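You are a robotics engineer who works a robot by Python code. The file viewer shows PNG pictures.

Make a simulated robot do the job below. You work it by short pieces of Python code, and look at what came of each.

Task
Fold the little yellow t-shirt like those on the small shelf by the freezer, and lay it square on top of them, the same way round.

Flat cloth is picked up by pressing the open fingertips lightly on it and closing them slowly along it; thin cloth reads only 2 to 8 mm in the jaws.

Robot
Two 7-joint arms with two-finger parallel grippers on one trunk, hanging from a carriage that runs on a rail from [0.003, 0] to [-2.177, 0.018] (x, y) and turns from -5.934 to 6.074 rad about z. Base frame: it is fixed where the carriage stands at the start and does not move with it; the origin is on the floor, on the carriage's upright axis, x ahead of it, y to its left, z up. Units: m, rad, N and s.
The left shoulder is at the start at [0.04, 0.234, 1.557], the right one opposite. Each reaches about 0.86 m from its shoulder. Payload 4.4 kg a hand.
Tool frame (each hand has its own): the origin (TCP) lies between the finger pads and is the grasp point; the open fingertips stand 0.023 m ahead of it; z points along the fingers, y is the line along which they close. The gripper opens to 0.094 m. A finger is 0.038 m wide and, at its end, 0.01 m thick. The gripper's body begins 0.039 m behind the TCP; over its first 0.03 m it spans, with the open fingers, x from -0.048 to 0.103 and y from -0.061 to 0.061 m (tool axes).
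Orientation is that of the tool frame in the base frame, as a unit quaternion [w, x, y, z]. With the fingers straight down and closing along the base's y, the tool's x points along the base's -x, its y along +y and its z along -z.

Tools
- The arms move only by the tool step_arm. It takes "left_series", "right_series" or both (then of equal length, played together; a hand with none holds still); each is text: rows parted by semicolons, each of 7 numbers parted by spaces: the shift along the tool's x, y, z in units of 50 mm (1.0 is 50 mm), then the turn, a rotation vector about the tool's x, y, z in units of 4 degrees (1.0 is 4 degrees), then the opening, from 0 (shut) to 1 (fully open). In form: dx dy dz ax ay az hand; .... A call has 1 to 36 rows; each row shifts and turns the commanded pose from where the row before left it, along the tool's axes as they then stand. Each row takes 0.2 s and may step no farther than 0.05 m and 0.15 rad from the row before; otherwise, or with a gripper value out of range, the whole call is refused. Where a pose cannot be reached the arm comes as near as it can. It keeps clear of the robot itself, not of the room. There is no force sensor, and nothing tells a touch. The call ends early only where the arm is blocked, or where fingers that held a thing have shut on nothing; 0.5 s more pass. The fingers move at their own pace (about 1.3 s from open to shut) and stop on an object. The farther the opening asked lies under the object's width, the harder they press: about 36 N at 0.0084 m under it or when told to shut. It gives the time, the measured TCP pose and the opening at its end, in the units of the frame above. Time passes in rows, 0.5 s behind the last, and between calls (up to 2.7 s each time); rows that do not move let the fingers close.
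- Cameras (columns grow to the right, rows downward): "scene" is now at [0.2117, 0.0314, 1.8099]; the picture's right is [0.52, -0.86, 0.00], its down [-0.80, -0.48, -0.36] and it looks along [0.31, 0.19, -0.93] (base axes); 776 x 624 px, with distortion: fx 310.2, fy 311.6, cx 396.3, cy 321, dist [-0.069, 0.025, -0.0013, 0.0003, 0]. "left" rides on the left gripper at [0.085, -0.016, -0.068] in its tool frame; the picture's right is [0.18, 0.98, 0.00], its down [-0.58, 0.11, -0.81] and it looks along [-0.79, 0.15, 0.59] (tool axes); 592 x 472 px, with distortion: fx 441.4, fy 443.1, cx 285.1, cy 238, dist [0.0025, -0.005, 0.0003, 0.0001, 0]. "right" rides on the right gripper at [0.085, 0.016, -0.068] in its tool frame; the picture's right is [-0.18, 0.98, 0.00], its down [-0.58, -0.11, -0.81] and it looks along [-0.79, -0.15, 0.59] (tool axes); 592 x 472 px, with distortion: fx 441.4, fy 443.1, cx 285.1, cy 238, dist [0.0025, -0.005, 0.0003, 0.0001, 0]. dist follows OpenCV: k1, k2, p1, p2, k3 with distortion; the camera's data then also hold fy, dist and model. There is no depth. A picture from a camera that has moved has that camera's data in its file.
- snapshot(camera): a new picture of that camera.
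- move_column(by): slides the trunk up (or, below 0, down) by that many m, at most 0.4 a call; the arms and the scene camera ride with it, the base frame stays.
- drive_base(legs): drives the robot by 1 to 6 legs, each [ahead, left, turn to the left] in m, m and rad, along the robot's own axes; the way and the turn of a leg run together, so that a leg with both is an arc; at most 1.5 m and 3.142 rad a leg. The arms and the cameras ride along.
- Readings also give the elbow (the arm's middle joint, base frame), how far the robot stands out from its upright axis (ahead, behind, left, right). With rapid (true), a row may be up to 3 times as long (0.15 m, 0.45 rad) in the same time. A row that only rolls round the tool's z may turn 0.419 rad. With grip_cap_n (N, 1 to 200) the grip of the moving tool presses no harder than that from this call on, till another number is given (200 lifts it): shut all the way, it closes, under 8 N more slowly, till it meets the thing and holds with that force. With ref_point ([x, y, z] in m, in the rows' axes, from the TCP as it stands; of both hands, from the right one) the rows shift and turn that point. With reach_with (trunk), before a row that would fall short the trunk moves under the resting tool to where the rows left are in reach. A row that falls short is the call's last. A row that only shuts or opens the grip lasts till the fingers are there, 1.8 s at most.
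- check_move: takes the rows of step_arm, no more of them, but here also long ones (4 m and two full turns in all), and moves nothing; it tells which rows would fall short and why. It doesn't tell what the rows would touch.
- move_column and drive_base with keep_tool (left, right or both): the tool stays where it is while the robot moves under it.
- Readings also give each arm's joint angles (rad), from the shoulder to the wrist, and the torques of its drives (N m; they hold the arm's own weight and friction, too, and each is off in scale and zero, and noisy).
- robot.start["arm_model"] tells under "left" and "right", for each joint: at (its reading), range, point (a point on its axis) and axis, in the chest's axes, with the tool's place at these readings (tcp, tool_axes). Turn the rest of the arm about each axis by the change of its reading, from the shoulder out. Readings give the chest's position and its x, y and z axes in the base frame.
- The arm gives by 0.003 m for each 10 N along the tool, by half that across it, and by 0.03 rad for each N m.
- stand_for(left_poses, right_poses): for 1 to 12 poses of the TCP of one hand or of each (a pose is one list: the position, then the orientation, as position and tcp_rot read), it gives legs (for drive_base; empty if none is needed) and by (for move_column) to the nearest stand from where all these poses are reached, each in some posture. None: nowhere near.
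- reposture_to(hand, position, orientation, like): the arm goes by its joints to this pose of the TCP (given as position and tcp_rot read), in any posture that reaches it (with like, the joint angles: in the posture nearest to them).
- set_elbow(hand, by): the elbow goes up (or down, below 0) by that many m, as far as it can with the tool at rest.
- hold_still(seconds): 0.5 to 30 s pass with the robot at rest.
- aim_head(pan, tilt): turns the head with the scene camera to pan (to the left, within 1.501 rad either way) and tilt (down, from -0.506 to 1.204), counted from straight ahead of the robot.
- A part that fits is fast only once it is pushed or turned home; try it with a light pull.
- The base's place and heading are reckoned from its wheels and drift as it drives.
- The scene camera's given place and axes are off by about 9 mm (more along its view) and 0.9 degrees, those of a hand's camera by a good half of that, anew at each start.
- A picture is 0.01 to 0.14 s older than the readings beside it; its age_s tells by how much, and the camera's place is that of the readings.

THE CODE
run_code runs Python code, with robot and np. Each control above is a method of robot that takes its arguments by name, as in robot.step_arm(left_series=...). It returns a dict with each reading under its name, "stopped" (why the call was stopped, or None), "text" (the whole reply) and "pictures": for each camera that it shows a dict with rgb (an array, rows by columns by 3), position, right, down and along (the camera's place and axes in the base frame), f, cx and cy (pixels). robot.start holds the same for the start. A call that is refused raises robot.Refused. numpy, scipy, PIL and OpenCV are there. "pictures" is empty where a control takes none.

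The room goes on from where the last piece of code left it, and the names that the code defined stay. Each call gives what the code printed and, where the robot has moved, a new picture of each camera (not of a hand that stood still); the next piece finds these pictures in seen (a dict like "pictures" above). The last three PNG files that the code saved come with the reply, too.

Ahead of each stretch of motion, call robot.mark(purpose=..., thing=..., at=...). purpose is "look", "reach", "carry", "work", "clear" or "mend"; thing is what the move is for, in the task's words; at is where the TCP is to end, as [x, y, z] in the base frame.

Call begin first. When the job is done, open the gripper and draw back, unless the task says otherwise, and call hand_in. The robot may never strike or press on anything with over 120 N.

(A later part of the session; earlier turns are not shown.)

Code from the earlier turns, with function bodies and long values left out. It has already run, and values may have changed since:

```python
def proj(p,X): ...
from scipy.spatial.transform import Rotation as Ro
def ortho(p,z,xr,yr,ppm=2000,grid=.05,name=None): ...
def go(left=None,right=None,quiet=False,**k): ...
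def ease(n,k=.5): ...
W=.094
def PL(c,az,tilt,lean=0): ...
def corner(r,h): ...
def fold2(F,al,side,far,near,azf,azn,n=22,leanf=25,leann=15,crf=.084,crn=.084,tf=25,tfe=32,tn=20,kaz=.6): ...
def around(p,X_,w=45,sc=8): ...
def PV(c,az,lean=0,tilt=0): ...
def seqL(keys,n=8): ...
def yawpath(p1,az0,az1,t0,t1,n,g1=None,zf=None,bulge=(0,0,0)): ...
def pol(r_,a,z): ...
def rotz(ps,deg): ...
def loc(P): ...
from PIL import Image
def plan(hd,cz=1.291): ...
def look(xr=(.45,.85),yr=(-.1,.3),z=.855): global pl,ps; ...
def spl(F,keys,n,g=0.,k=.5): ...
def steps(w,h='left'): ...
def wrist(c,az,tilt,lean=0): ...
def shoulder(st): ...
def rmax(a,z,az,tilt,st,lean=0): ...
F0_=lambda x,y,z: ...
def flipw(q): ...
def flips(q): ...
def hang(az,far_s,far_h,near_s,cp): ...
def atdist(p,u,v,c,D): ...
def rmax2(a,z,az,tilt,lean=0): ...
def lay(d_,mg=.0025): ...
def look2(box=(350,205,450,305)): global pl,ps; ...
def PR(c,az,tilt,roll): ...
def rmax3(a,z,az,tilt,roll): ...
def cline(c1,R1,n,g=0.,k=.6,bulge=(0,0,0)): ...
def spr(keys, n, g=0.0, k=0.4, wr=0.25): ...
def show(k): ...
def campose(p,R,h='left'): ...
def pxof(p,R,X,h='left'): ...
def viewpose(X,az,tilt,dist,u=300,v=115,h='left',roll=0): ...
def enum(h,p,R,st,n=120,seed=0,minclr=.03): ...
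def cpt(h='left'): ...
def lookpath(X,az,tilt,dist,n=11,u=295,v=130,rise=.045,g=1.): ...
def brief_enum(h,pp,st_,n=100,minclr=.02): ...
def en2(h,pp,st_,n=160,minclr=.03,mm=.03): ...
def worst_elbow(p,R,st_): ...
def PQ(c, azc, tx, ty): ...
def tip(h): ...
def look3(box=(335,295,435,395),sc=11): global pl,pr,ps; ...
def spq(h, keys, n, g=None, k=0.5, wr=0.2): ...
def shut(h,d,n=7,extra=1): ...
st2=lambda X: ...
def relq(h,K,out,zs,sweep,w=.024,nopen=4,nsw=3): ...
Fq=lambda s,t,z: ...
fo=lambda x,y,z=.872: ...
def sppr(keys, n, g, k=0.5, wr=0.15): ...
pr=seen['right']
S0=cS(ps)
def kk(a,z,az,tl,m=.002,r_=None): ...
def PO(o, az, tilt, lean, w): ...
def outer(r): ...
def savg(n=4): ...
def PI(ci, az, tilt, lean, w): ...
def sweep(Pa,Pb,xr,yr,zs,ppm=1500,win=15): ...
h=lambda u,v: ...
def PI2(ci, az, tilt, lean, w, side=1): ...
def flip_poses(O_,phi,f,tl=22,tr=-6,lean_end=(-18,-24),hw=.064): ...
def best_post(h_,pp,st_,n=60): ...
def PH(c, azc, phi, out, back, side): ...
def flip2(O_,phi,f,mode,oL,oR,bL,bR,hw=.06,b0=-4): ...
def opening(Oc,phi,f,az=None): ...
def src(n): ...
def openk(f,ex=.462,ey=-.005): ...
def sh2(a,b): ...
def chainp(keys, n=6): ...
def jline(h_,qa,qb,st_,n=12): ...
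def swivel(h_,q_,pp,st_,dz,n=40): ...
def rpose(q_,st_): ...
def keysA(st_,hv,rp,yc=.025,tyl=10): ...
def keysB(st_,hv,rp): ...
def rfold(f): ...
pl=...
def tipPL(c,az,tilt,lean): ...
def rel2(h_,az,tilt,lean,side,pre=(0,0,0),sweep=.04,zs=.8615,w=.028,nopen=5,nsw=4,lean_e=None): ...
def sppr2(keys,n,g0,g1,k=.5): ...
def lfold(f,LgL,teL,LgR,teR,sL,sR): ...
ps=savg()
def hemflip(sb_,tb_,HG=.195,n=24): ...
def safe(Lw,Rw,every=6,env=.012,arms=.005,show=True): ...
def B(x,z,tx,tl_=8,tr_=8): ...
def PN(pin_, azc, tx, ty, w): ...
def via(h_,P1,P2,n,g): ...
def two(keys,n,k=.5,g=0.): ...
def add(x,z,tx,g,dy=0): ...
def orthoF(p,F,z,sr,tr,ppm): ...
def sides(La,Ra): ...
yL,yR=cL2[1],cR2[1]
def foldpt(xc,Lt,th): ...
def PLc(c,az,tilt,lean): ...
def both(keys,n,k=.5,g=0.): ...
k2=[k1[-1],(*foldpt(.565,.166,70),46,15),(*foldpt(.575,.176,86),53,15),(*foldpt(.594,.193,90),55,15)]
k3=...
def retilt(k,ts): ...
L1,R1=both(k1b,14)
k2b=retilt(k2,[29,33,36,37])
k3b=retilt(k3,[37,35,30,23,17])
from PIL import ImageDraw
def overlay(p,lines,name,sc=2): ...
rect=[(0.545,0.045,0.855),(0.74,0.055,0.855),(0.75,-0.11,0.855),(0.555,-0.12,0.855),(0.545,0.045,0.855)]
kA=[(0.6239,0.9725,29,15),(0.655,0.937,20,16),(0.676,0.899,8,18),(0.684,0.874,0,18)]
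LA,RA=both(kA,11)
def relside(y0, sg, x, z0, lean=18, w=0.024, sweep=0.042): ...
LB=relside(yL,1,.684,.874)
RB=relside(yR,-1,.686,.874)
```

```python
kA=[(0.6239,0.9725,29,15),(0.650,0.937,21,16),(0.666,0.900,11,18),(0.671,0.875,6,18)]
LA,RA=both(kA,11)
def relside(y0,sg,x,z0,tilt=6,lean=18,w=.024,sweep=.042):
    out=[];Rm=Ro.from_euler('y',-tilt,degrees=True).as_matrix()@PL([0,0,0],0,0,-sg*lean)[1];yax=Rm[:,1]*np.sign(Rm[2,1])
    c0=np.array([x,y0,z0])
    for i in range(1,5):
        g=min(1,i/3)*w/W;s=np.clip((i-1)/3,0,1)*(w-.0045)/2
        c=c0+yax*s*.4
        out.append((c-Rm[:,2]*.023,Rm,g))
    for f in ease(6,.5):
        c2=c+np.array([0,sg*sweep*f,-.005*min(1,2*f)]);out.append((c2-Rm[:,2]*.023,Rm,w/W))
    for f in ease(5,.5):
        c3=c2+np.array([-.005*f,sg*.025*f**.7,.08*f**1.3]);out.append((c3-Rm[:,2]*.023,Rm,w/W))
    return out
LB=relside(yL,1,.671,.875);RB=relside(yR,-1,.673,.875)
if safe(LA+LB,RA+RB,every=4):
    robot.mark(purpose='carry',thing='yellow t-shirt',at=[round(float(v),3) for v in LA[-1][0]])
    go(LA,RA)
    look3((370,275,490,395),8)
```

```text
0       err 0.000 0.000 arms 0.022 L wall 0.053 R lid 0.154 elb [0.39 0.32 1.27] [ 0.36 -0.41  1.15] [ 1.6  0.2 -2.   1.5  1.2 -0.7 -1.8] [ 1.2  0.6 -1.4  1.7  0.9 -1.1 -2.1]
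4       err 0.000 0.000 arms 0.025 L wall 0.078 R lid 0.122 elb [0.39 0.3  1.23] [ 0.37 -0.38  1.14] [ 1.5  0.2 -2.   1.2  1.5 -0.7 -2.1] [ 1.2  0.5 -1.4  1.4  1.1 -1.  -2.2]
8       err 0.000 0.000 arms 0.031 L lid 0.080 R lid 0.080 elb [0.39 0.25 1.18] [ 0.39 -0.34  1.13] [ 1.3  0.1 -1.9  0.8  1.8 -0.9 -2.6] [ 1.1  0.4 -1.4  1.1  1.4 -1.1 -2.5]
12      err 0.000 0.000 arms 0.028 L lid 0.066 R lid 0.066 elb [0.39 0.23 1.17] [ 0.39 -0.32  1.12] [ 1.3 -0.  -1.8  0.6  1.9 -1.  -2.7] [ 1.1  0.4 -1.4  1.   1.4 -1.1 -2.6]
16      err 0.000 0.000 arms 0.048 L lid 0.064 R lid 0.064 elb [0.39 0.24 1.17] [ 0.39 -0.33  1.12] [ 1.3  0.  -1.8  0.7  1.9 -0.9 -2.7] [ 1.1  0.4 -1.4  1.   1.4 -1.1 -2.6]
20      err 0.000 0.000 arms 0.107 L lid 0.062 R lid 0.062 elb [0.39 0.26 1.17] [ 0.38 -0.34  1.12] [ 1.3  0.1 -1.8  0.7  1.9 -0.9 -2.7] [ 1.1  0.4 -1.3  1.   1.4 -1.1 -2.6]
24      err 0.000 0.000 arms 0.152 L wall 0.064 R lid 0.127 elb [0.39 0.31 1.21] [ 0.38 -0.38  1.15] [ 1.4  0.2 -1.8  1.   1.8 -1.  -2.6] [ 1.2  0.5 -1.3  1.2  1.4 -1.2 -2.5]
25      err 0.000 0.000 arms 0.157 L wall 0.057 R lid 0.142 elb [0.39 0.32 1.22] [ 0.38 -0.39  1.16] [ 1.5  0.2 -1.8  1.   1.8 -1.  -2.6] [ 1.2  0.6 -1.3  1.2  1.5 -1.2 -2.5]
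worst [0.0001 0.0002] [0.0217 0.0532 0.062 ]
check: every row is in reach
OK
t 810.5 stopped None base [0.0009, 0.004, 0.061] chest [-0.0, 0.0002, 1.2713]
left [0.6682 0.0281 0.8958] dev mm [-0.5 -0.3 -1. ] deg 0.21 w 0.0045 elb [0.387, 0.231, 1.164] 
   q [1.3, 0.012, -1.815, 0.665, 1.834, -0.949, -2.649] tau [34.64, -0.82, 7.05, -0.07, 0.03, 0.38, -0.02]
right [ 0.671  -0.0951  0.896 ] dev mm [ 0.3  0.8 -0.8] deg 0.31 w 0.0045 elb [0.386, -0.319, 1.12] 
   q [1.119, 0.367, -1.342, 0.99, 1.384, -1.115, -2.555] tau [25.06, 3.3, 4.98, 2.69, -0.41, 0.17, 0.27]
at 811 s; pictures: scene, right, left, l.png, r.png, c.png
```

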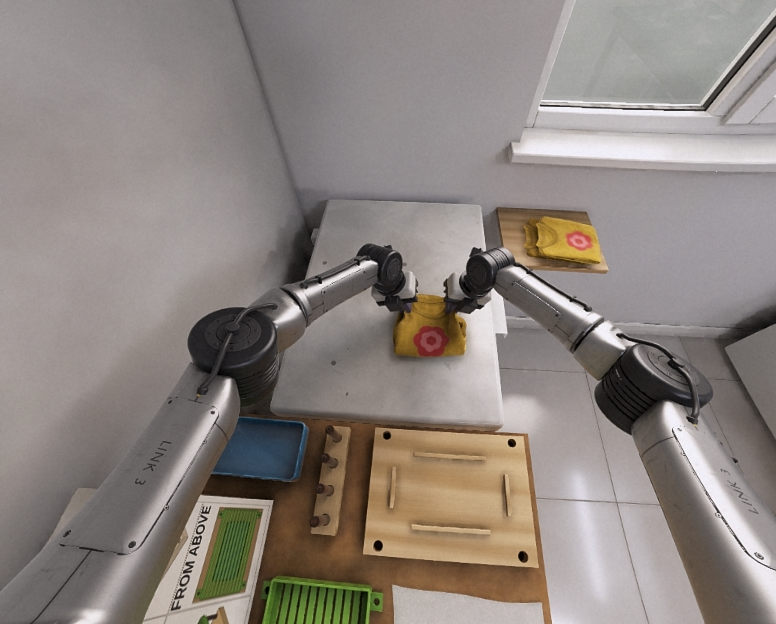

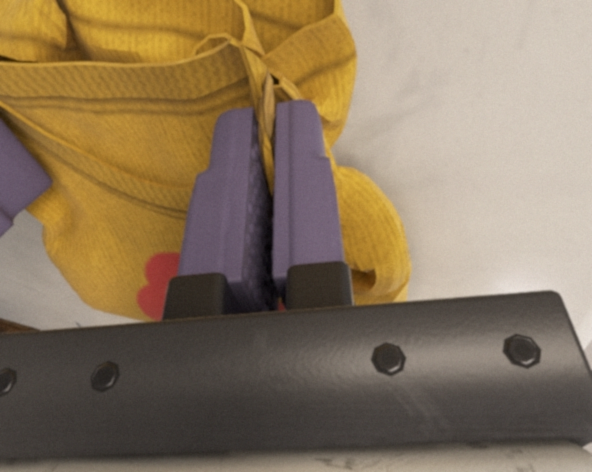

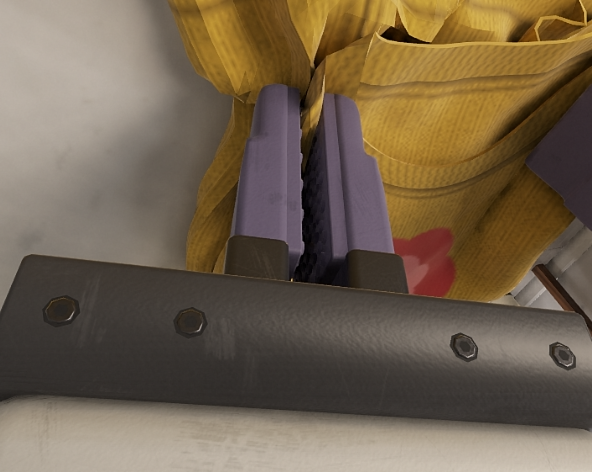

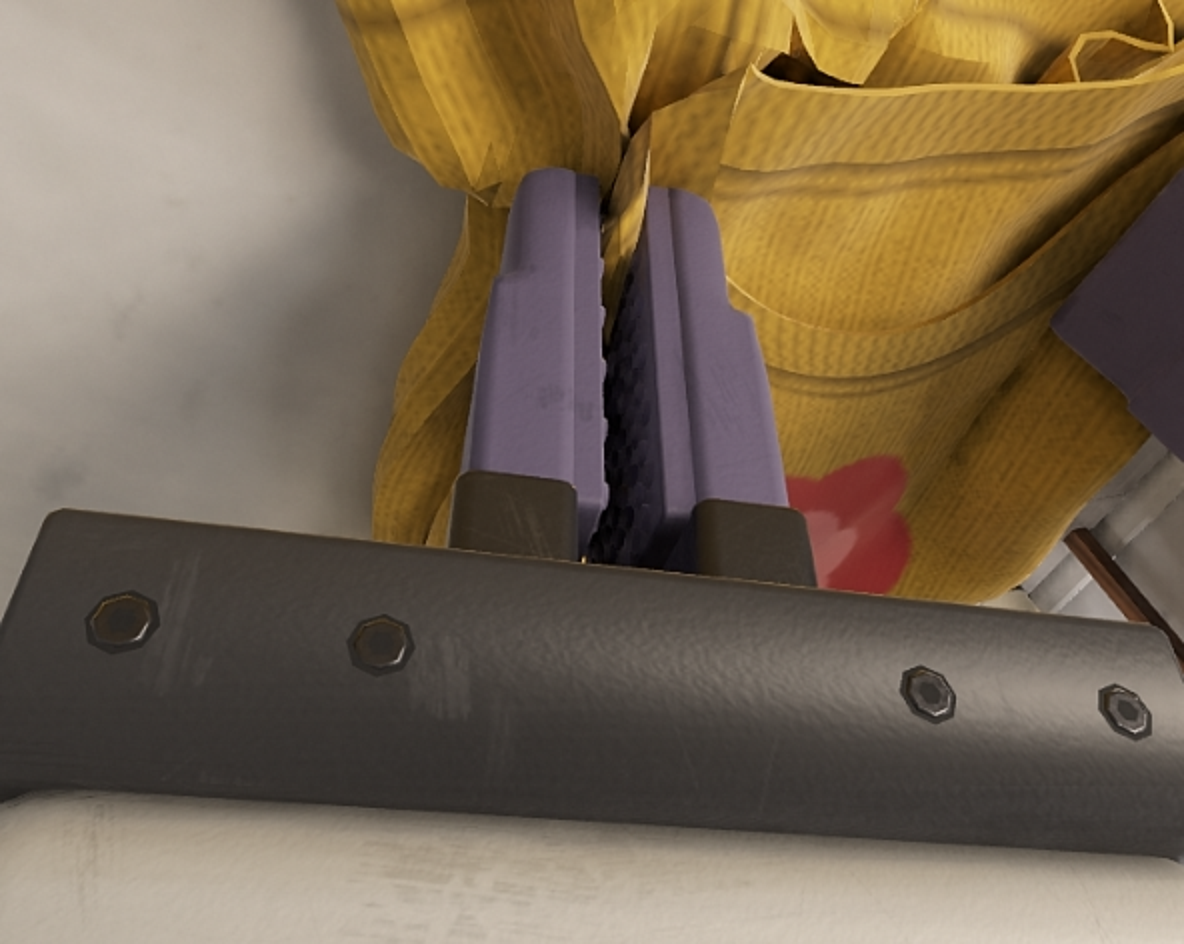

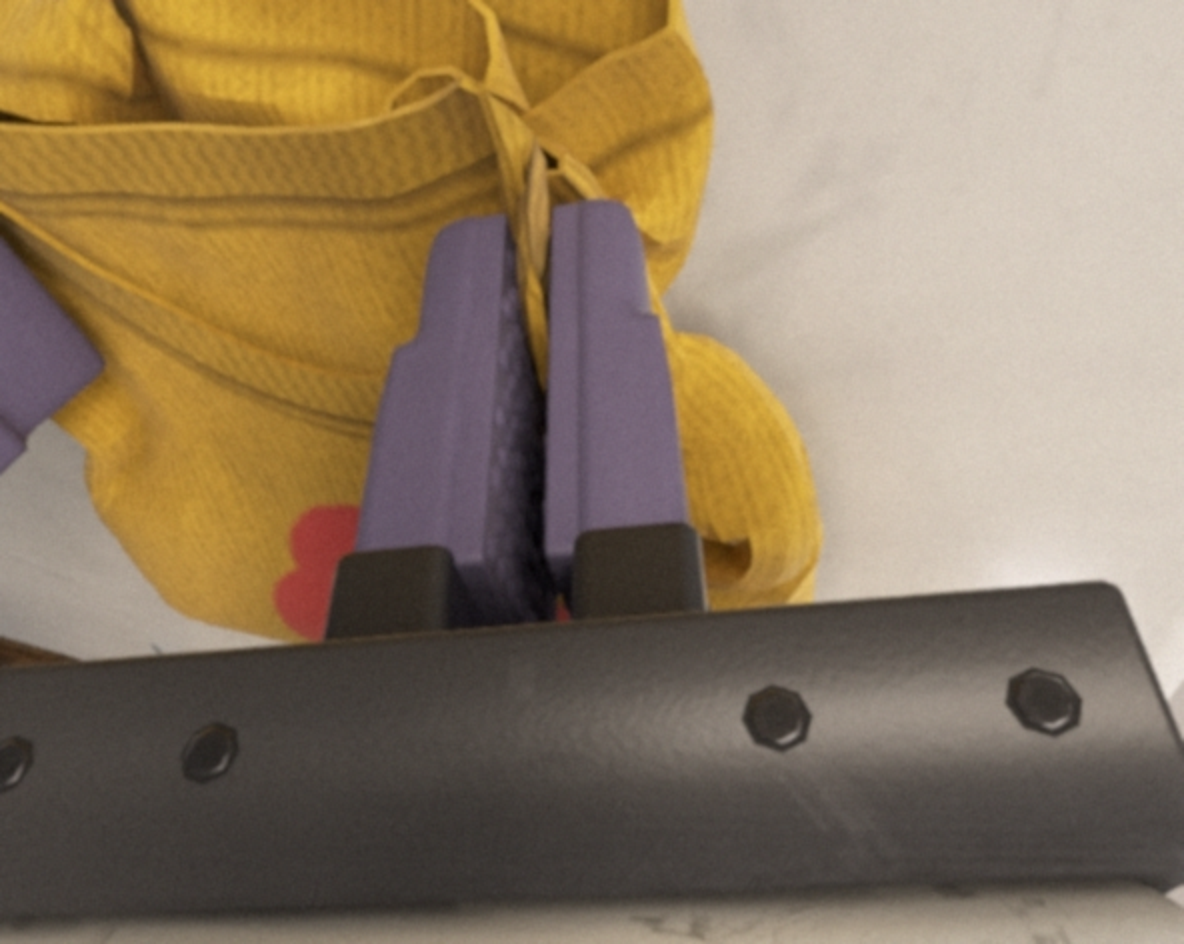

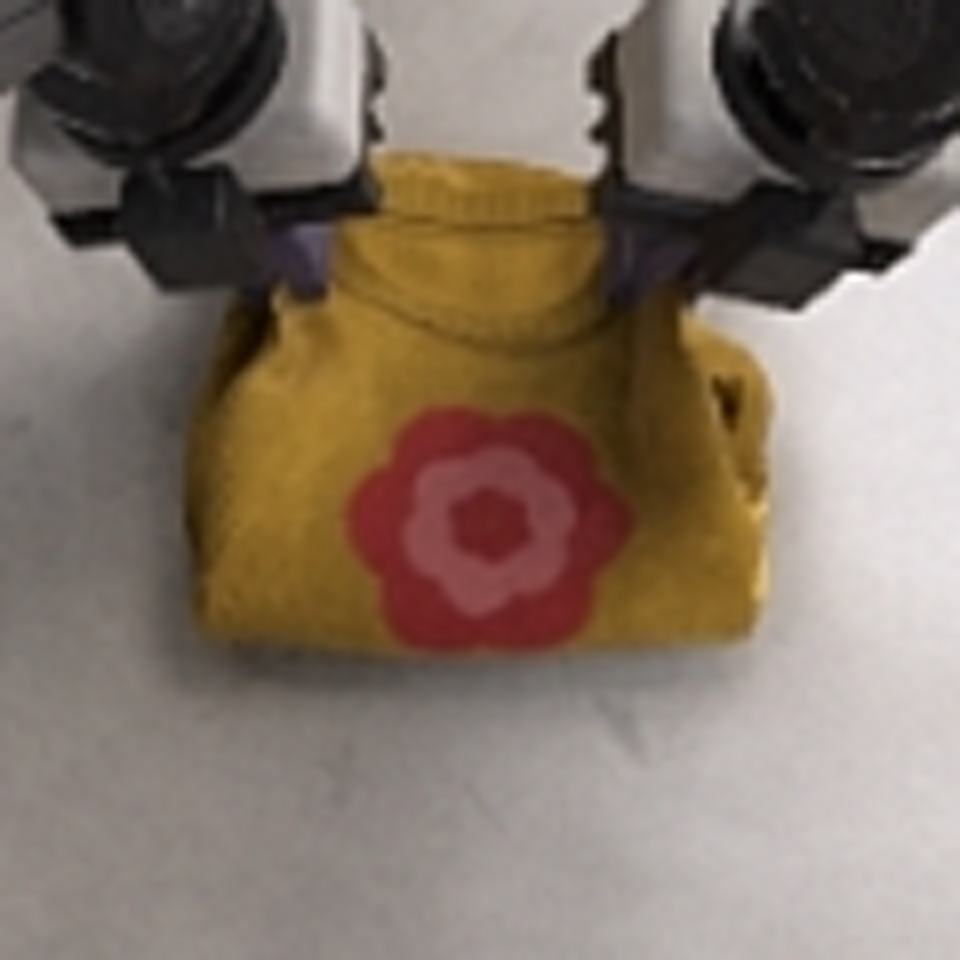

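```python
if safe(LB,RB,show=False):
    robot.mark(purpose='clear',thing='yellow t-shirt',at=[round(float(v),3) for v in LB[-1][0]])
    go(LB,RB)
    look3((370,265,490,385),8)
```

```text
worst [0.0001 0.0001] [0.0234 0.0565 0.062 ]
check: every row is in reach
OK
t 814.0 stopped None base [0.0009, 0.004, 0.061] chest [-0.0, -0.0001, 1.2711]
left [0.6637 0.0911 0.9729] dev mm [ 0.1 -0.6 -0.1] deg 0.18 w 0.0244 elb [0.389, 0.32, 1.22] 
   q [1.452, 0.248, -1.82, 1.004, 1.829, -0.997, -2.541] tau [34.32, -0.14, 10.36, -0.74, 0.22, 0.25, -0.08]
right [ 0.6658 -0.159   0.9722] dev mm [ 0.2  0.2 -0.8] deg 0.30 w 0.0238 elb [0.376, -0.386, 1.157] 
   q [1.197, 0.557, -1.314, 1.197, 1.449, -1.236, -2.527] tau [24.48, 3.63, 6.43, 1.9, -0.18, 0.18, 0.11]
at 814 s; pictures: scene, right, left, l.png, r.png, c.png
```

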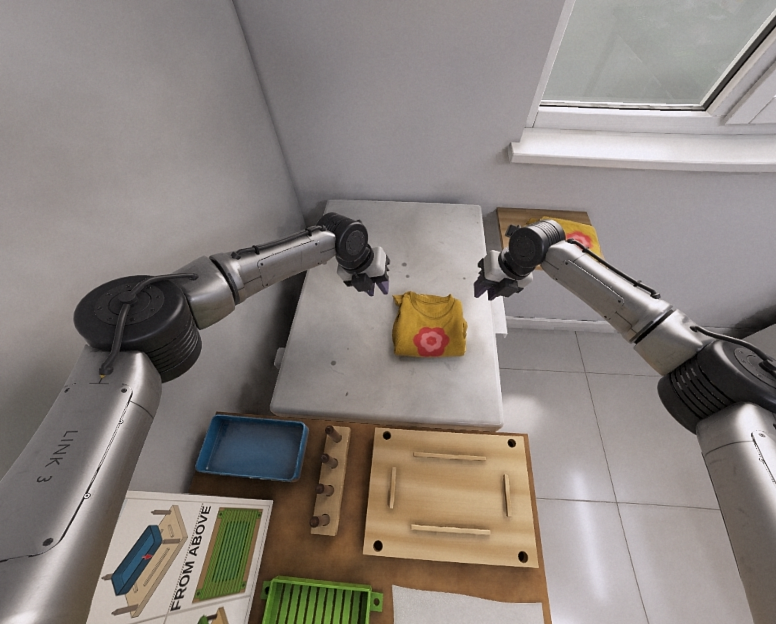

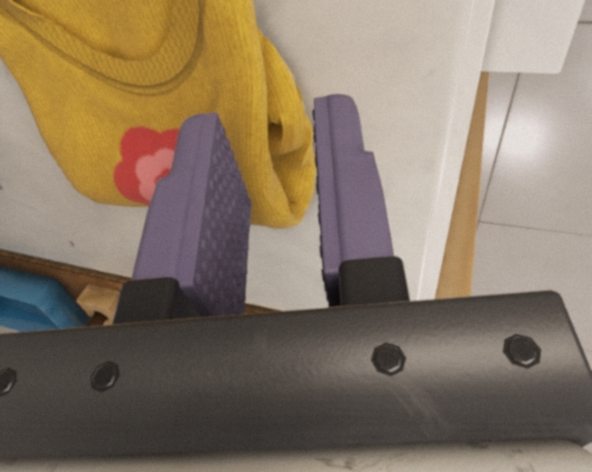

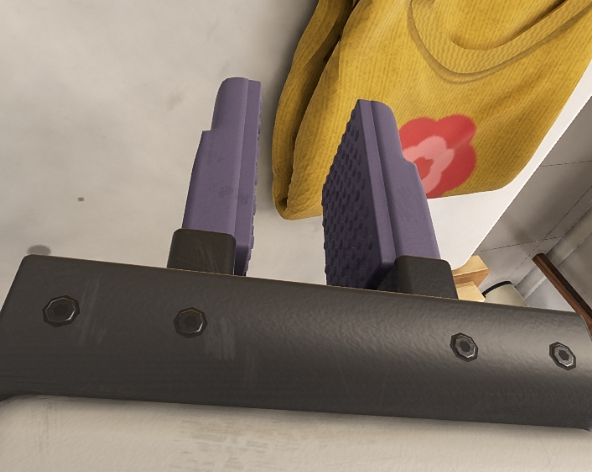

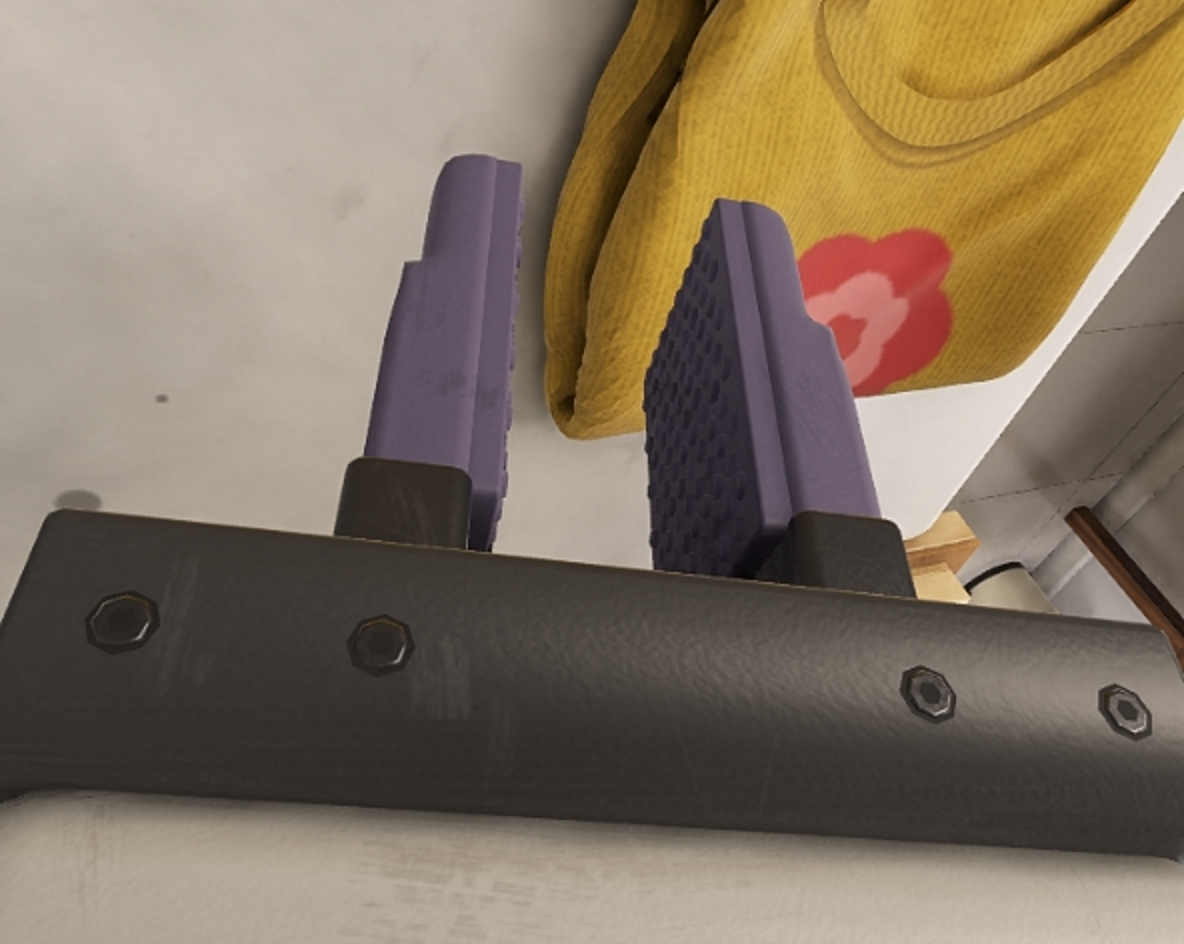

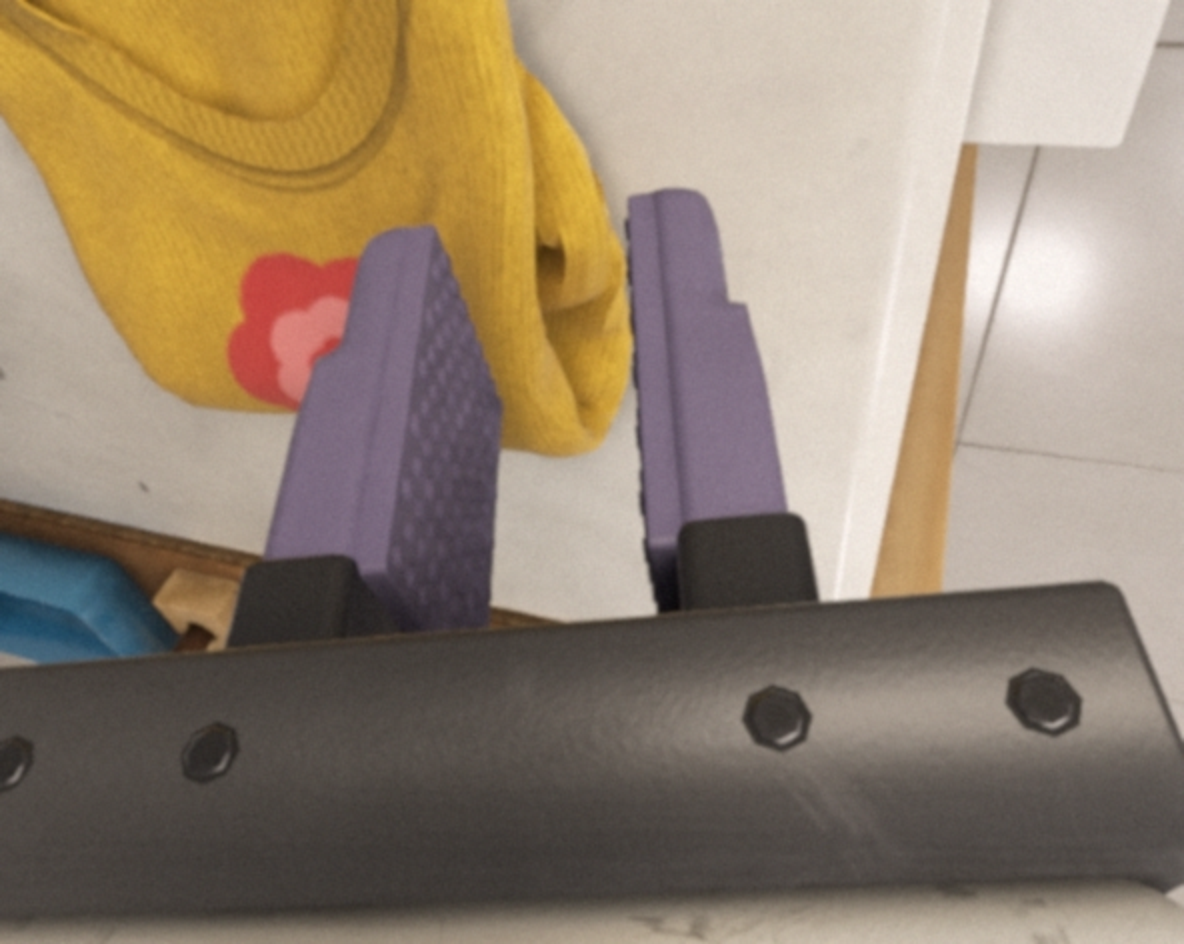

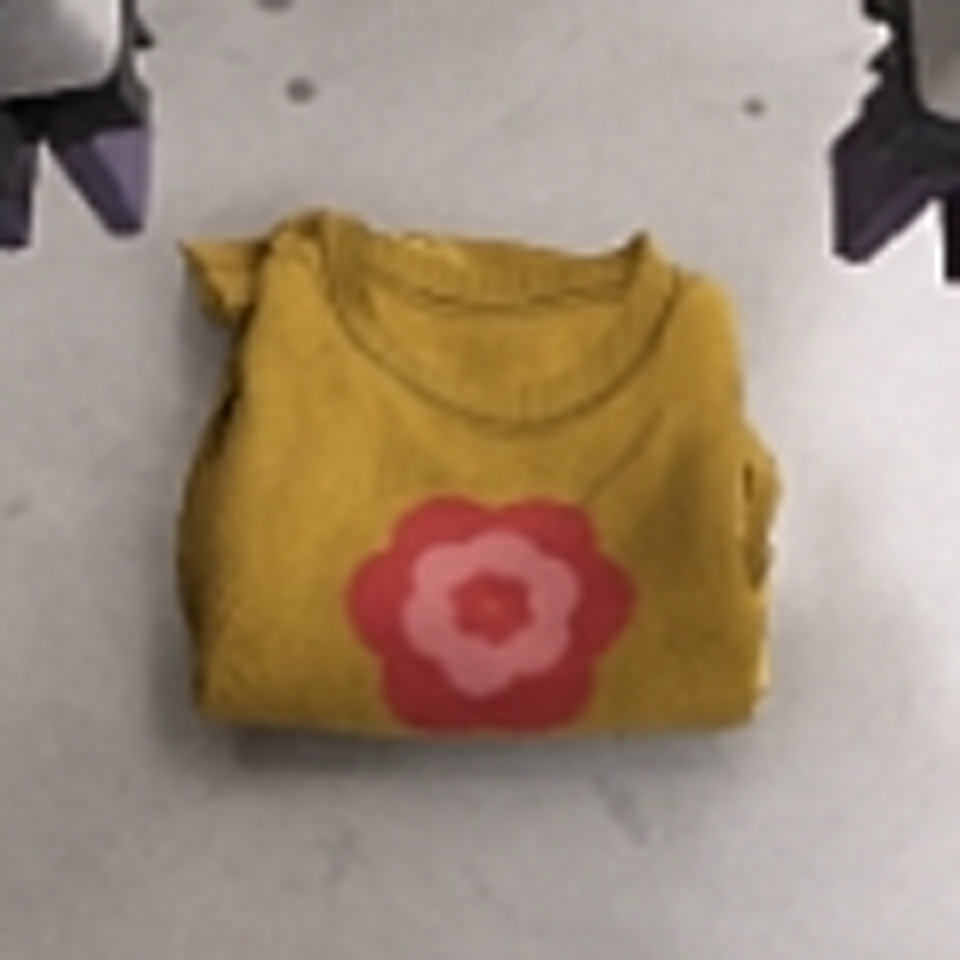

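```python
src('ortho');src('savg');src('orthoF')
sA=savg()
ortho(sA,0.875,(0.50,0.80),(-0.19,0.11),3000,0.02,'a.png')
ortho(S0,0.831,(0.88,1.18),(-0.61,-0.31),3000,0.02,'b.png')
```

```text
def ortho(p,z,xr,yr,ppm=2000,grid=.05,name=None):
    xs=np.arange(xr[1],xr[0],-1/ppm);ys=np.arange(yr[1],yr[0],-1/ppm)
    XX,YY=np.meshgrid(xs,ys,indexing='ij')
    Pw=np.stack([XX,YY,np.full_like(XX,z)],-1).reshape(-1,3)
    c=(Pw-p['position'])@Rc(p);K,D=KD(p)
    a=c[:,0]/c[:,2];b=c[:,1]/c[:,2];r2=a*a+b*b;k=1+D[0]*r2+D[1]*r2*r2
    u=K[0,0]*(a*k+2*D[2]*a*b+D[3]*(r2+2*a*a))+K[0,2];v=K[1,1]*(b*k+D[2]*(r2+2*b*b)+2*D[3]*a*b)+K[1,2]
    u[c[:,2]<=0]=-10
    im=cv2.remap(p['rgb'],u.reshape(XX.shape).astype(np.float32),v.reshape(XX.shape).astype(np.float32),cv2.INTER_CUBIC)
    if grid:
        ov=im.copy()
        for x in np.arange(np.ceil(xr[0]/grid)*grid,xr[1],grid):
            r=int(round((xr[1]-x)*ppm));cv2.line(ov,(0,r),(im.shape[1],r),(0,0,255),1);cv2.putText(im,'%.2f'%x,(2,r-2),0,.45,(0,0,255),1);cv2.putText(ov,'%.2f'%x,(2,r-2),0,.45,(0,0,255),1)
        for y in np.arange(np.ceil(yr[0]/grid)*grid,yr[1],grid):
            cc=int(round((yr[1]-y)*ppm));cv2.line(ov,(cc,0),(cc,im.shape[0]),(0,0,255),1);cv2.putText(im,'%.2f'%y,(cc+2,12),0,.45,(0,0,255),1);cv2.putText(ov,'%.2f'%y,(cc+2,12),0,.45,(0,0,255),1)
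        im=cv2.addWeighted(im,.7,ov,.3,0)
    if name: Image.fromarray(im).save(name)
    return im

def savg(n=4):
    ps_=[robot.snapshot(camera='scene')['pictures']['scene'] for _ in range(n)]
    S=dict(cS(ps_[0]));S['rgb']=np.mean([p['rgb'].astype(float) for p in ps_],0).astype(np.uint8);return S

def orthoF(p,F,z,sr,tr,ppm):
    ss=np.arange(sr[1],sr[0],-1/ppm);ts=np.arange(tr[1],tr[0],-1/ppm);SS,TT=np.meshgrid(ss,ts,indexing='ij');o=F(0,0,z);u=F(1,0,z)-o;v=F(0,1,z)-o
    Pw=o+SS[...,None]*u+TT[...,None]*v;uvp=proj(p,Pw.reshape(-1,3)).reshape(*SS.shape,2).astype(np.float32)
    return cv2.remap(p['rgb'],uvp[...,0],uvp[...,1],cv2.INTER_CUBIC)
at 814 s; pictures: a.png, b.png
```

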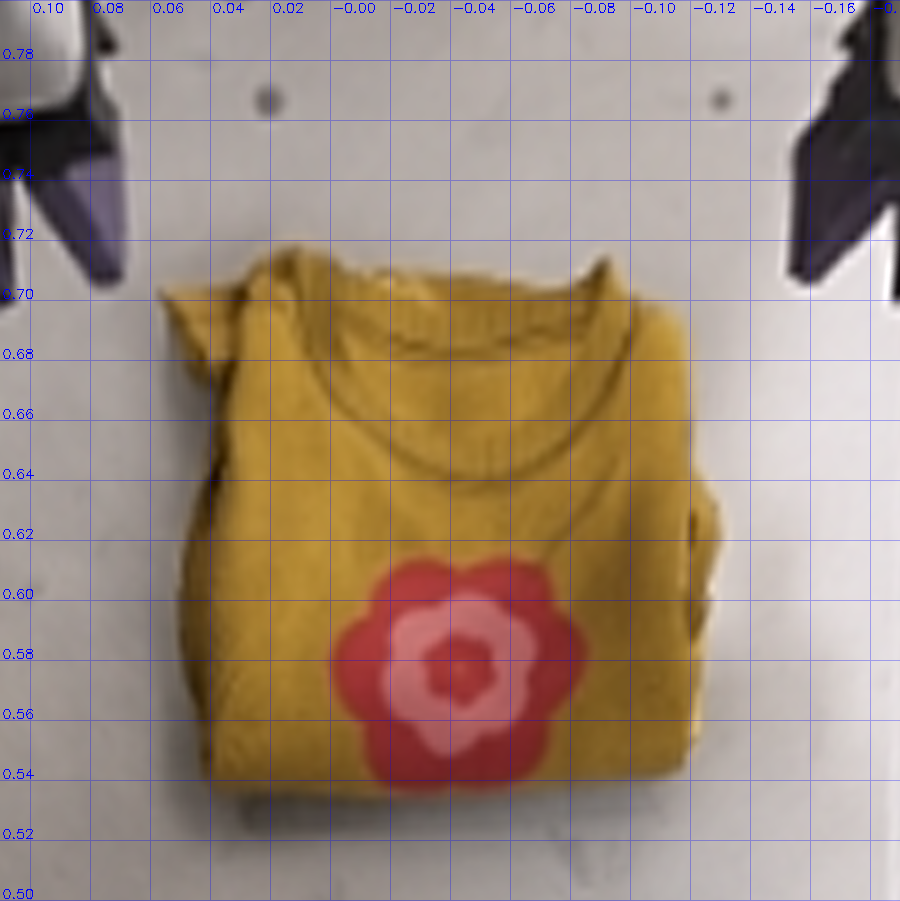

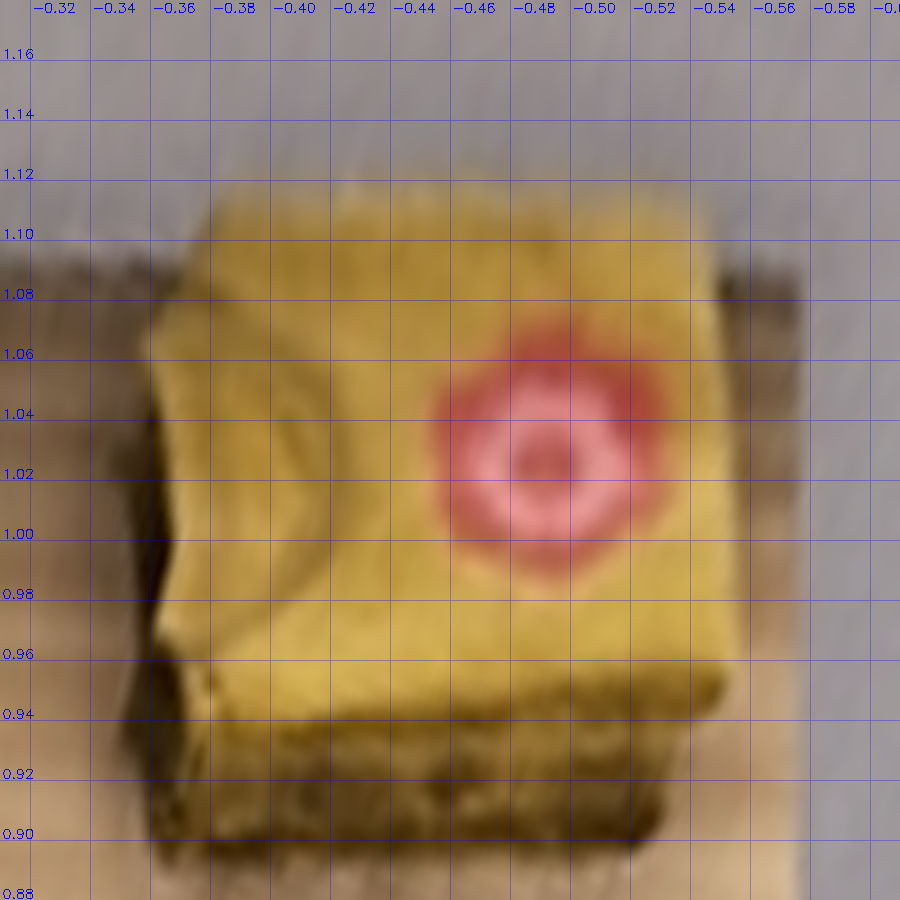

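```python
import linecache
ks=sorted([int(k[4:]) for k in linecache.cache if k.startswith('code') and k[4:].isdigit()])
print(ks[-1])
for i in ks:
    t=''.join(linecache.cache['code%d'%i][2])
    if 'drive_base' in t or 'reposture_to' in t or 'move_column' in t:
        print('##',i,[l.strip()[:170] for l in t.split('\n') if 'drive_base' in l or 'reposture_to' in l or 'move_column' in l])
```

```text
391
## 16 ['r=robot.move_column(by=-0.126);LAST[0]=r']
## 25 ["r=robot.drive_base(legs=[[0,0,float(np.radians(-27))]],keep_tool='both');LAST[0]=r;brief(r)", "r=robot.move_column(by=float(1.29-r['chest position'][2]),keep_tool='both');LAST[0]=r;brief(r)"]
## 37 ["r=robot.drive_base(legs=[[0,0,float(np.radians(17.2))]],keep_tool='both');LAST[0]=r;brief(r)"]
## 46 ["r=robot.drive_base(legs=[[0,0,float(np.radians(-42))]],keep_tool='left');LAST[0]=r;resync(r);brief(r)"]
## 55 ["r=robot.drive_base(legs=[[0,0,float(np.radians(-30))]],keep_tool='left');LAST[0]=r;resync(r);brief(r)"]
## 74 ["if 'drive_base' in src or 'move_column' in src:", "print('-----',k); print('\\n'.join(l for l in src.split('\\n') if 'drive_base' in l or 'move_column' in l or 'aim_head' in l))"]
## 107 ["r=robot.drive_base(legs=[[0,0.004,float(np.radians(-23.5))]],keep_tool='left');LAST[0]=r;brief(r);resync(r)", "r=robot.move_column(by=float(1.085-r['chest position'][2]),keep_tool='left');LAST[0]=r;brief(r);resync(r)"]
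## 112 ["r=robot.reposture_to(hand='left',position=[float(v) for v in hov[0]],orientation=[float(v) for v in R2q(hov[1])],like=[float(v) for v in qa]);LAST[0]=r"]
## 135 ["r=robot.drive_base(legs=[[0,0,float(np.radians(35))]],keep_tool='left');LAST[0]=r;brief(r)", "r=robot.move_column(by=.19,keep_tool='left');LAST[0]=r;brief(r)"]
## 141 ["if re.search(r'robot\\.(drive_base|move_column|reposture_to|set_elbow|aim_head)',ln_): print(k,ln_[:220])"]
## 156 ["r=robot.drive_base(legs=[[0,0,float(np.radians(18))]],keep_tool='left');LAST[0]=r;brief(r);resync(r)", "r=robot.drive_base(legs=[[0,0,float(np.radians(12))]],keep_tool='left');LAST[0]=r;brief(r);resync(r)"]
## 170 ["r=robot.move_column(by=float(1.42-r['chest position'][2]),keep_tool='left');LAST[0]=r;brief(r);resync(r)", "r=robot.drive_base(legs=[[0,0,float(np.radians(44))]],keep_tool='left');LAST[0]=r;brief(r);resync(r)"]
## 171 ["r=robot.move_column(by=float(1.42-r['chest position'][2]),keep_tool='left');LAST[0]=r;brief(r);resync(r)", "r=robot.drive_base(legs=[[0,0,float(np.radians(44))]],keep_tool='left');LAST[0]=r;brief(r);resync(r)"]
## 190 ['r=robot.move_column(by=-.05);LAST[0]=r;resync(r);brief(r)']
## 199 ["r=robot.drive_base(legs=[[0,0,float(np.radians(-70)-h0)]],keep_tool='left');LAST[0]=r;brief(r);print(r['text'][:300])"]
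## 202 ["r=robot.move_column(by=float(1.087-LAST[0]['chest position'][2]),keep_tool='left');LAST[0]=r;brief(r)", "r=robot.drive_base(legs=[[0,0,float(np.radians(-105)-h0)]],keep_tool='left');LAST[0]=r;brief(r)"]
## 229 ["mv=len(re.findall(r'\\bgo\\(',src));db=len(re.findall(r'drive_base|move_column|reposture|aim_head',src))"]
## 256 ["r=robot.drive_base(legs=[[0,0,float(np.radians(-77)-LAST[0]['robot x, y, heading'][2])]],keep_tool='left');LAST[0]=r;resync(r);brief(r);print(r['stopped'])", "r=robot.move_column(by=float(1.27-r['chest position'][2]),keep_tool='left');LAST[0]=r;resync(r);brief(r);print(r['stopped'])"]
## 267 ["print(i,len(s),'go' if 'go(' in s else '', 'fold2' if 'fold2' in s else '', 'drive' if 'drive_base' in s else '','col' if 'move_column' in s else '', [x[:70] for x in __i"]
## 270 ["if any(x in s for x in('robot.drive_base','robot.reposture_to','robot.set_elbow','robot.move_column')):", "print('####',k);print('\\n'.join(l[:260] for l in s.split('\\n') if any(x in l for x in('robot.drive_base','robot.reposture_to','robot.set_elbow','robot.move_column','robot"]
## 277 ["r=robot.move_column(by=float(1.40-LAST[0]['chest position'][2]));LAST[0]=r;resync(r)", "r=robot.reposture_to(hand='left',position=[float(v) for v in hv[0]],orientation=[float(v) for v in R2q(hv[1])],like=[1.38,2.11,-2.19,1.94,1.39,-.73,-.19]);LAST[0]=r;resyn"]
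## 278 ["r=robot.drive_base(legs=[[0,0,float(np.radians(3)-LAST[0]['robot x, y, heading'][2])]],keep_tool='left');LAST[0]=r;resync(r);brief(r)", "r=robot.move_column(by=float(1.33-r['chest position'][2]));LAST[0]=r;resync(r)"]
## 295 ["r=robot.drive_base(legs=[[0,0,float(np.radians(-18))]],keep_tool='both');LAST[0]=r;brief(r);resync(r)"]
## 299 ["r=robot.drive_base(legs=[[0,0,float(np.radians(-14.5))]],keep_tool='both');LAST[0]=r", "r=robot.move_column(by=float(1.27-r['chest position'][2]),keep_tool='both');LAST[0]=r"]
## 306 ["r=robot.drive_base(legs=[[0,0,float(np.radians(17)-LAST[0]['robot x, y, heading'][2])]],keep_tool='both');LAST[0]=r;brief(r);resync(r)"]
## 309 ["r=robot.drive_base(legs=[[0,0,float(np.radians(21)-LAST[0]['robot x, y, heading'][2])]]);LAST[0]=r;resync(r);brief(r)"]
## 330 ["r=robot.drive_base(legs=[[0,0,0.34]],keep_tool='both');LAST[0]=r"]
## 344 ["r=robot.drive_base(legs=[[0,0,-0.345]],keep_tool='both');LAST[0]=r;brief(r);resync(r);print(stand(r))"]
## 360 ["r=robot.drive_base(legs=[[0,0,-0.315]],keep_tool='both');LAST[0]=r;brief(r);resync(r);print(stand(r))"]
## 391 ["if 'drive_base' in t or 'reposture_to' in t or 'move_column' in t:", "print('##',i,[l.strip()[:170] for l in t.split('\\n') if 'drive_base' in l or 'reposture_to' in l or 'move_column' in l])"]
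at 814 s; pictures: none, as the robot has not moved
```

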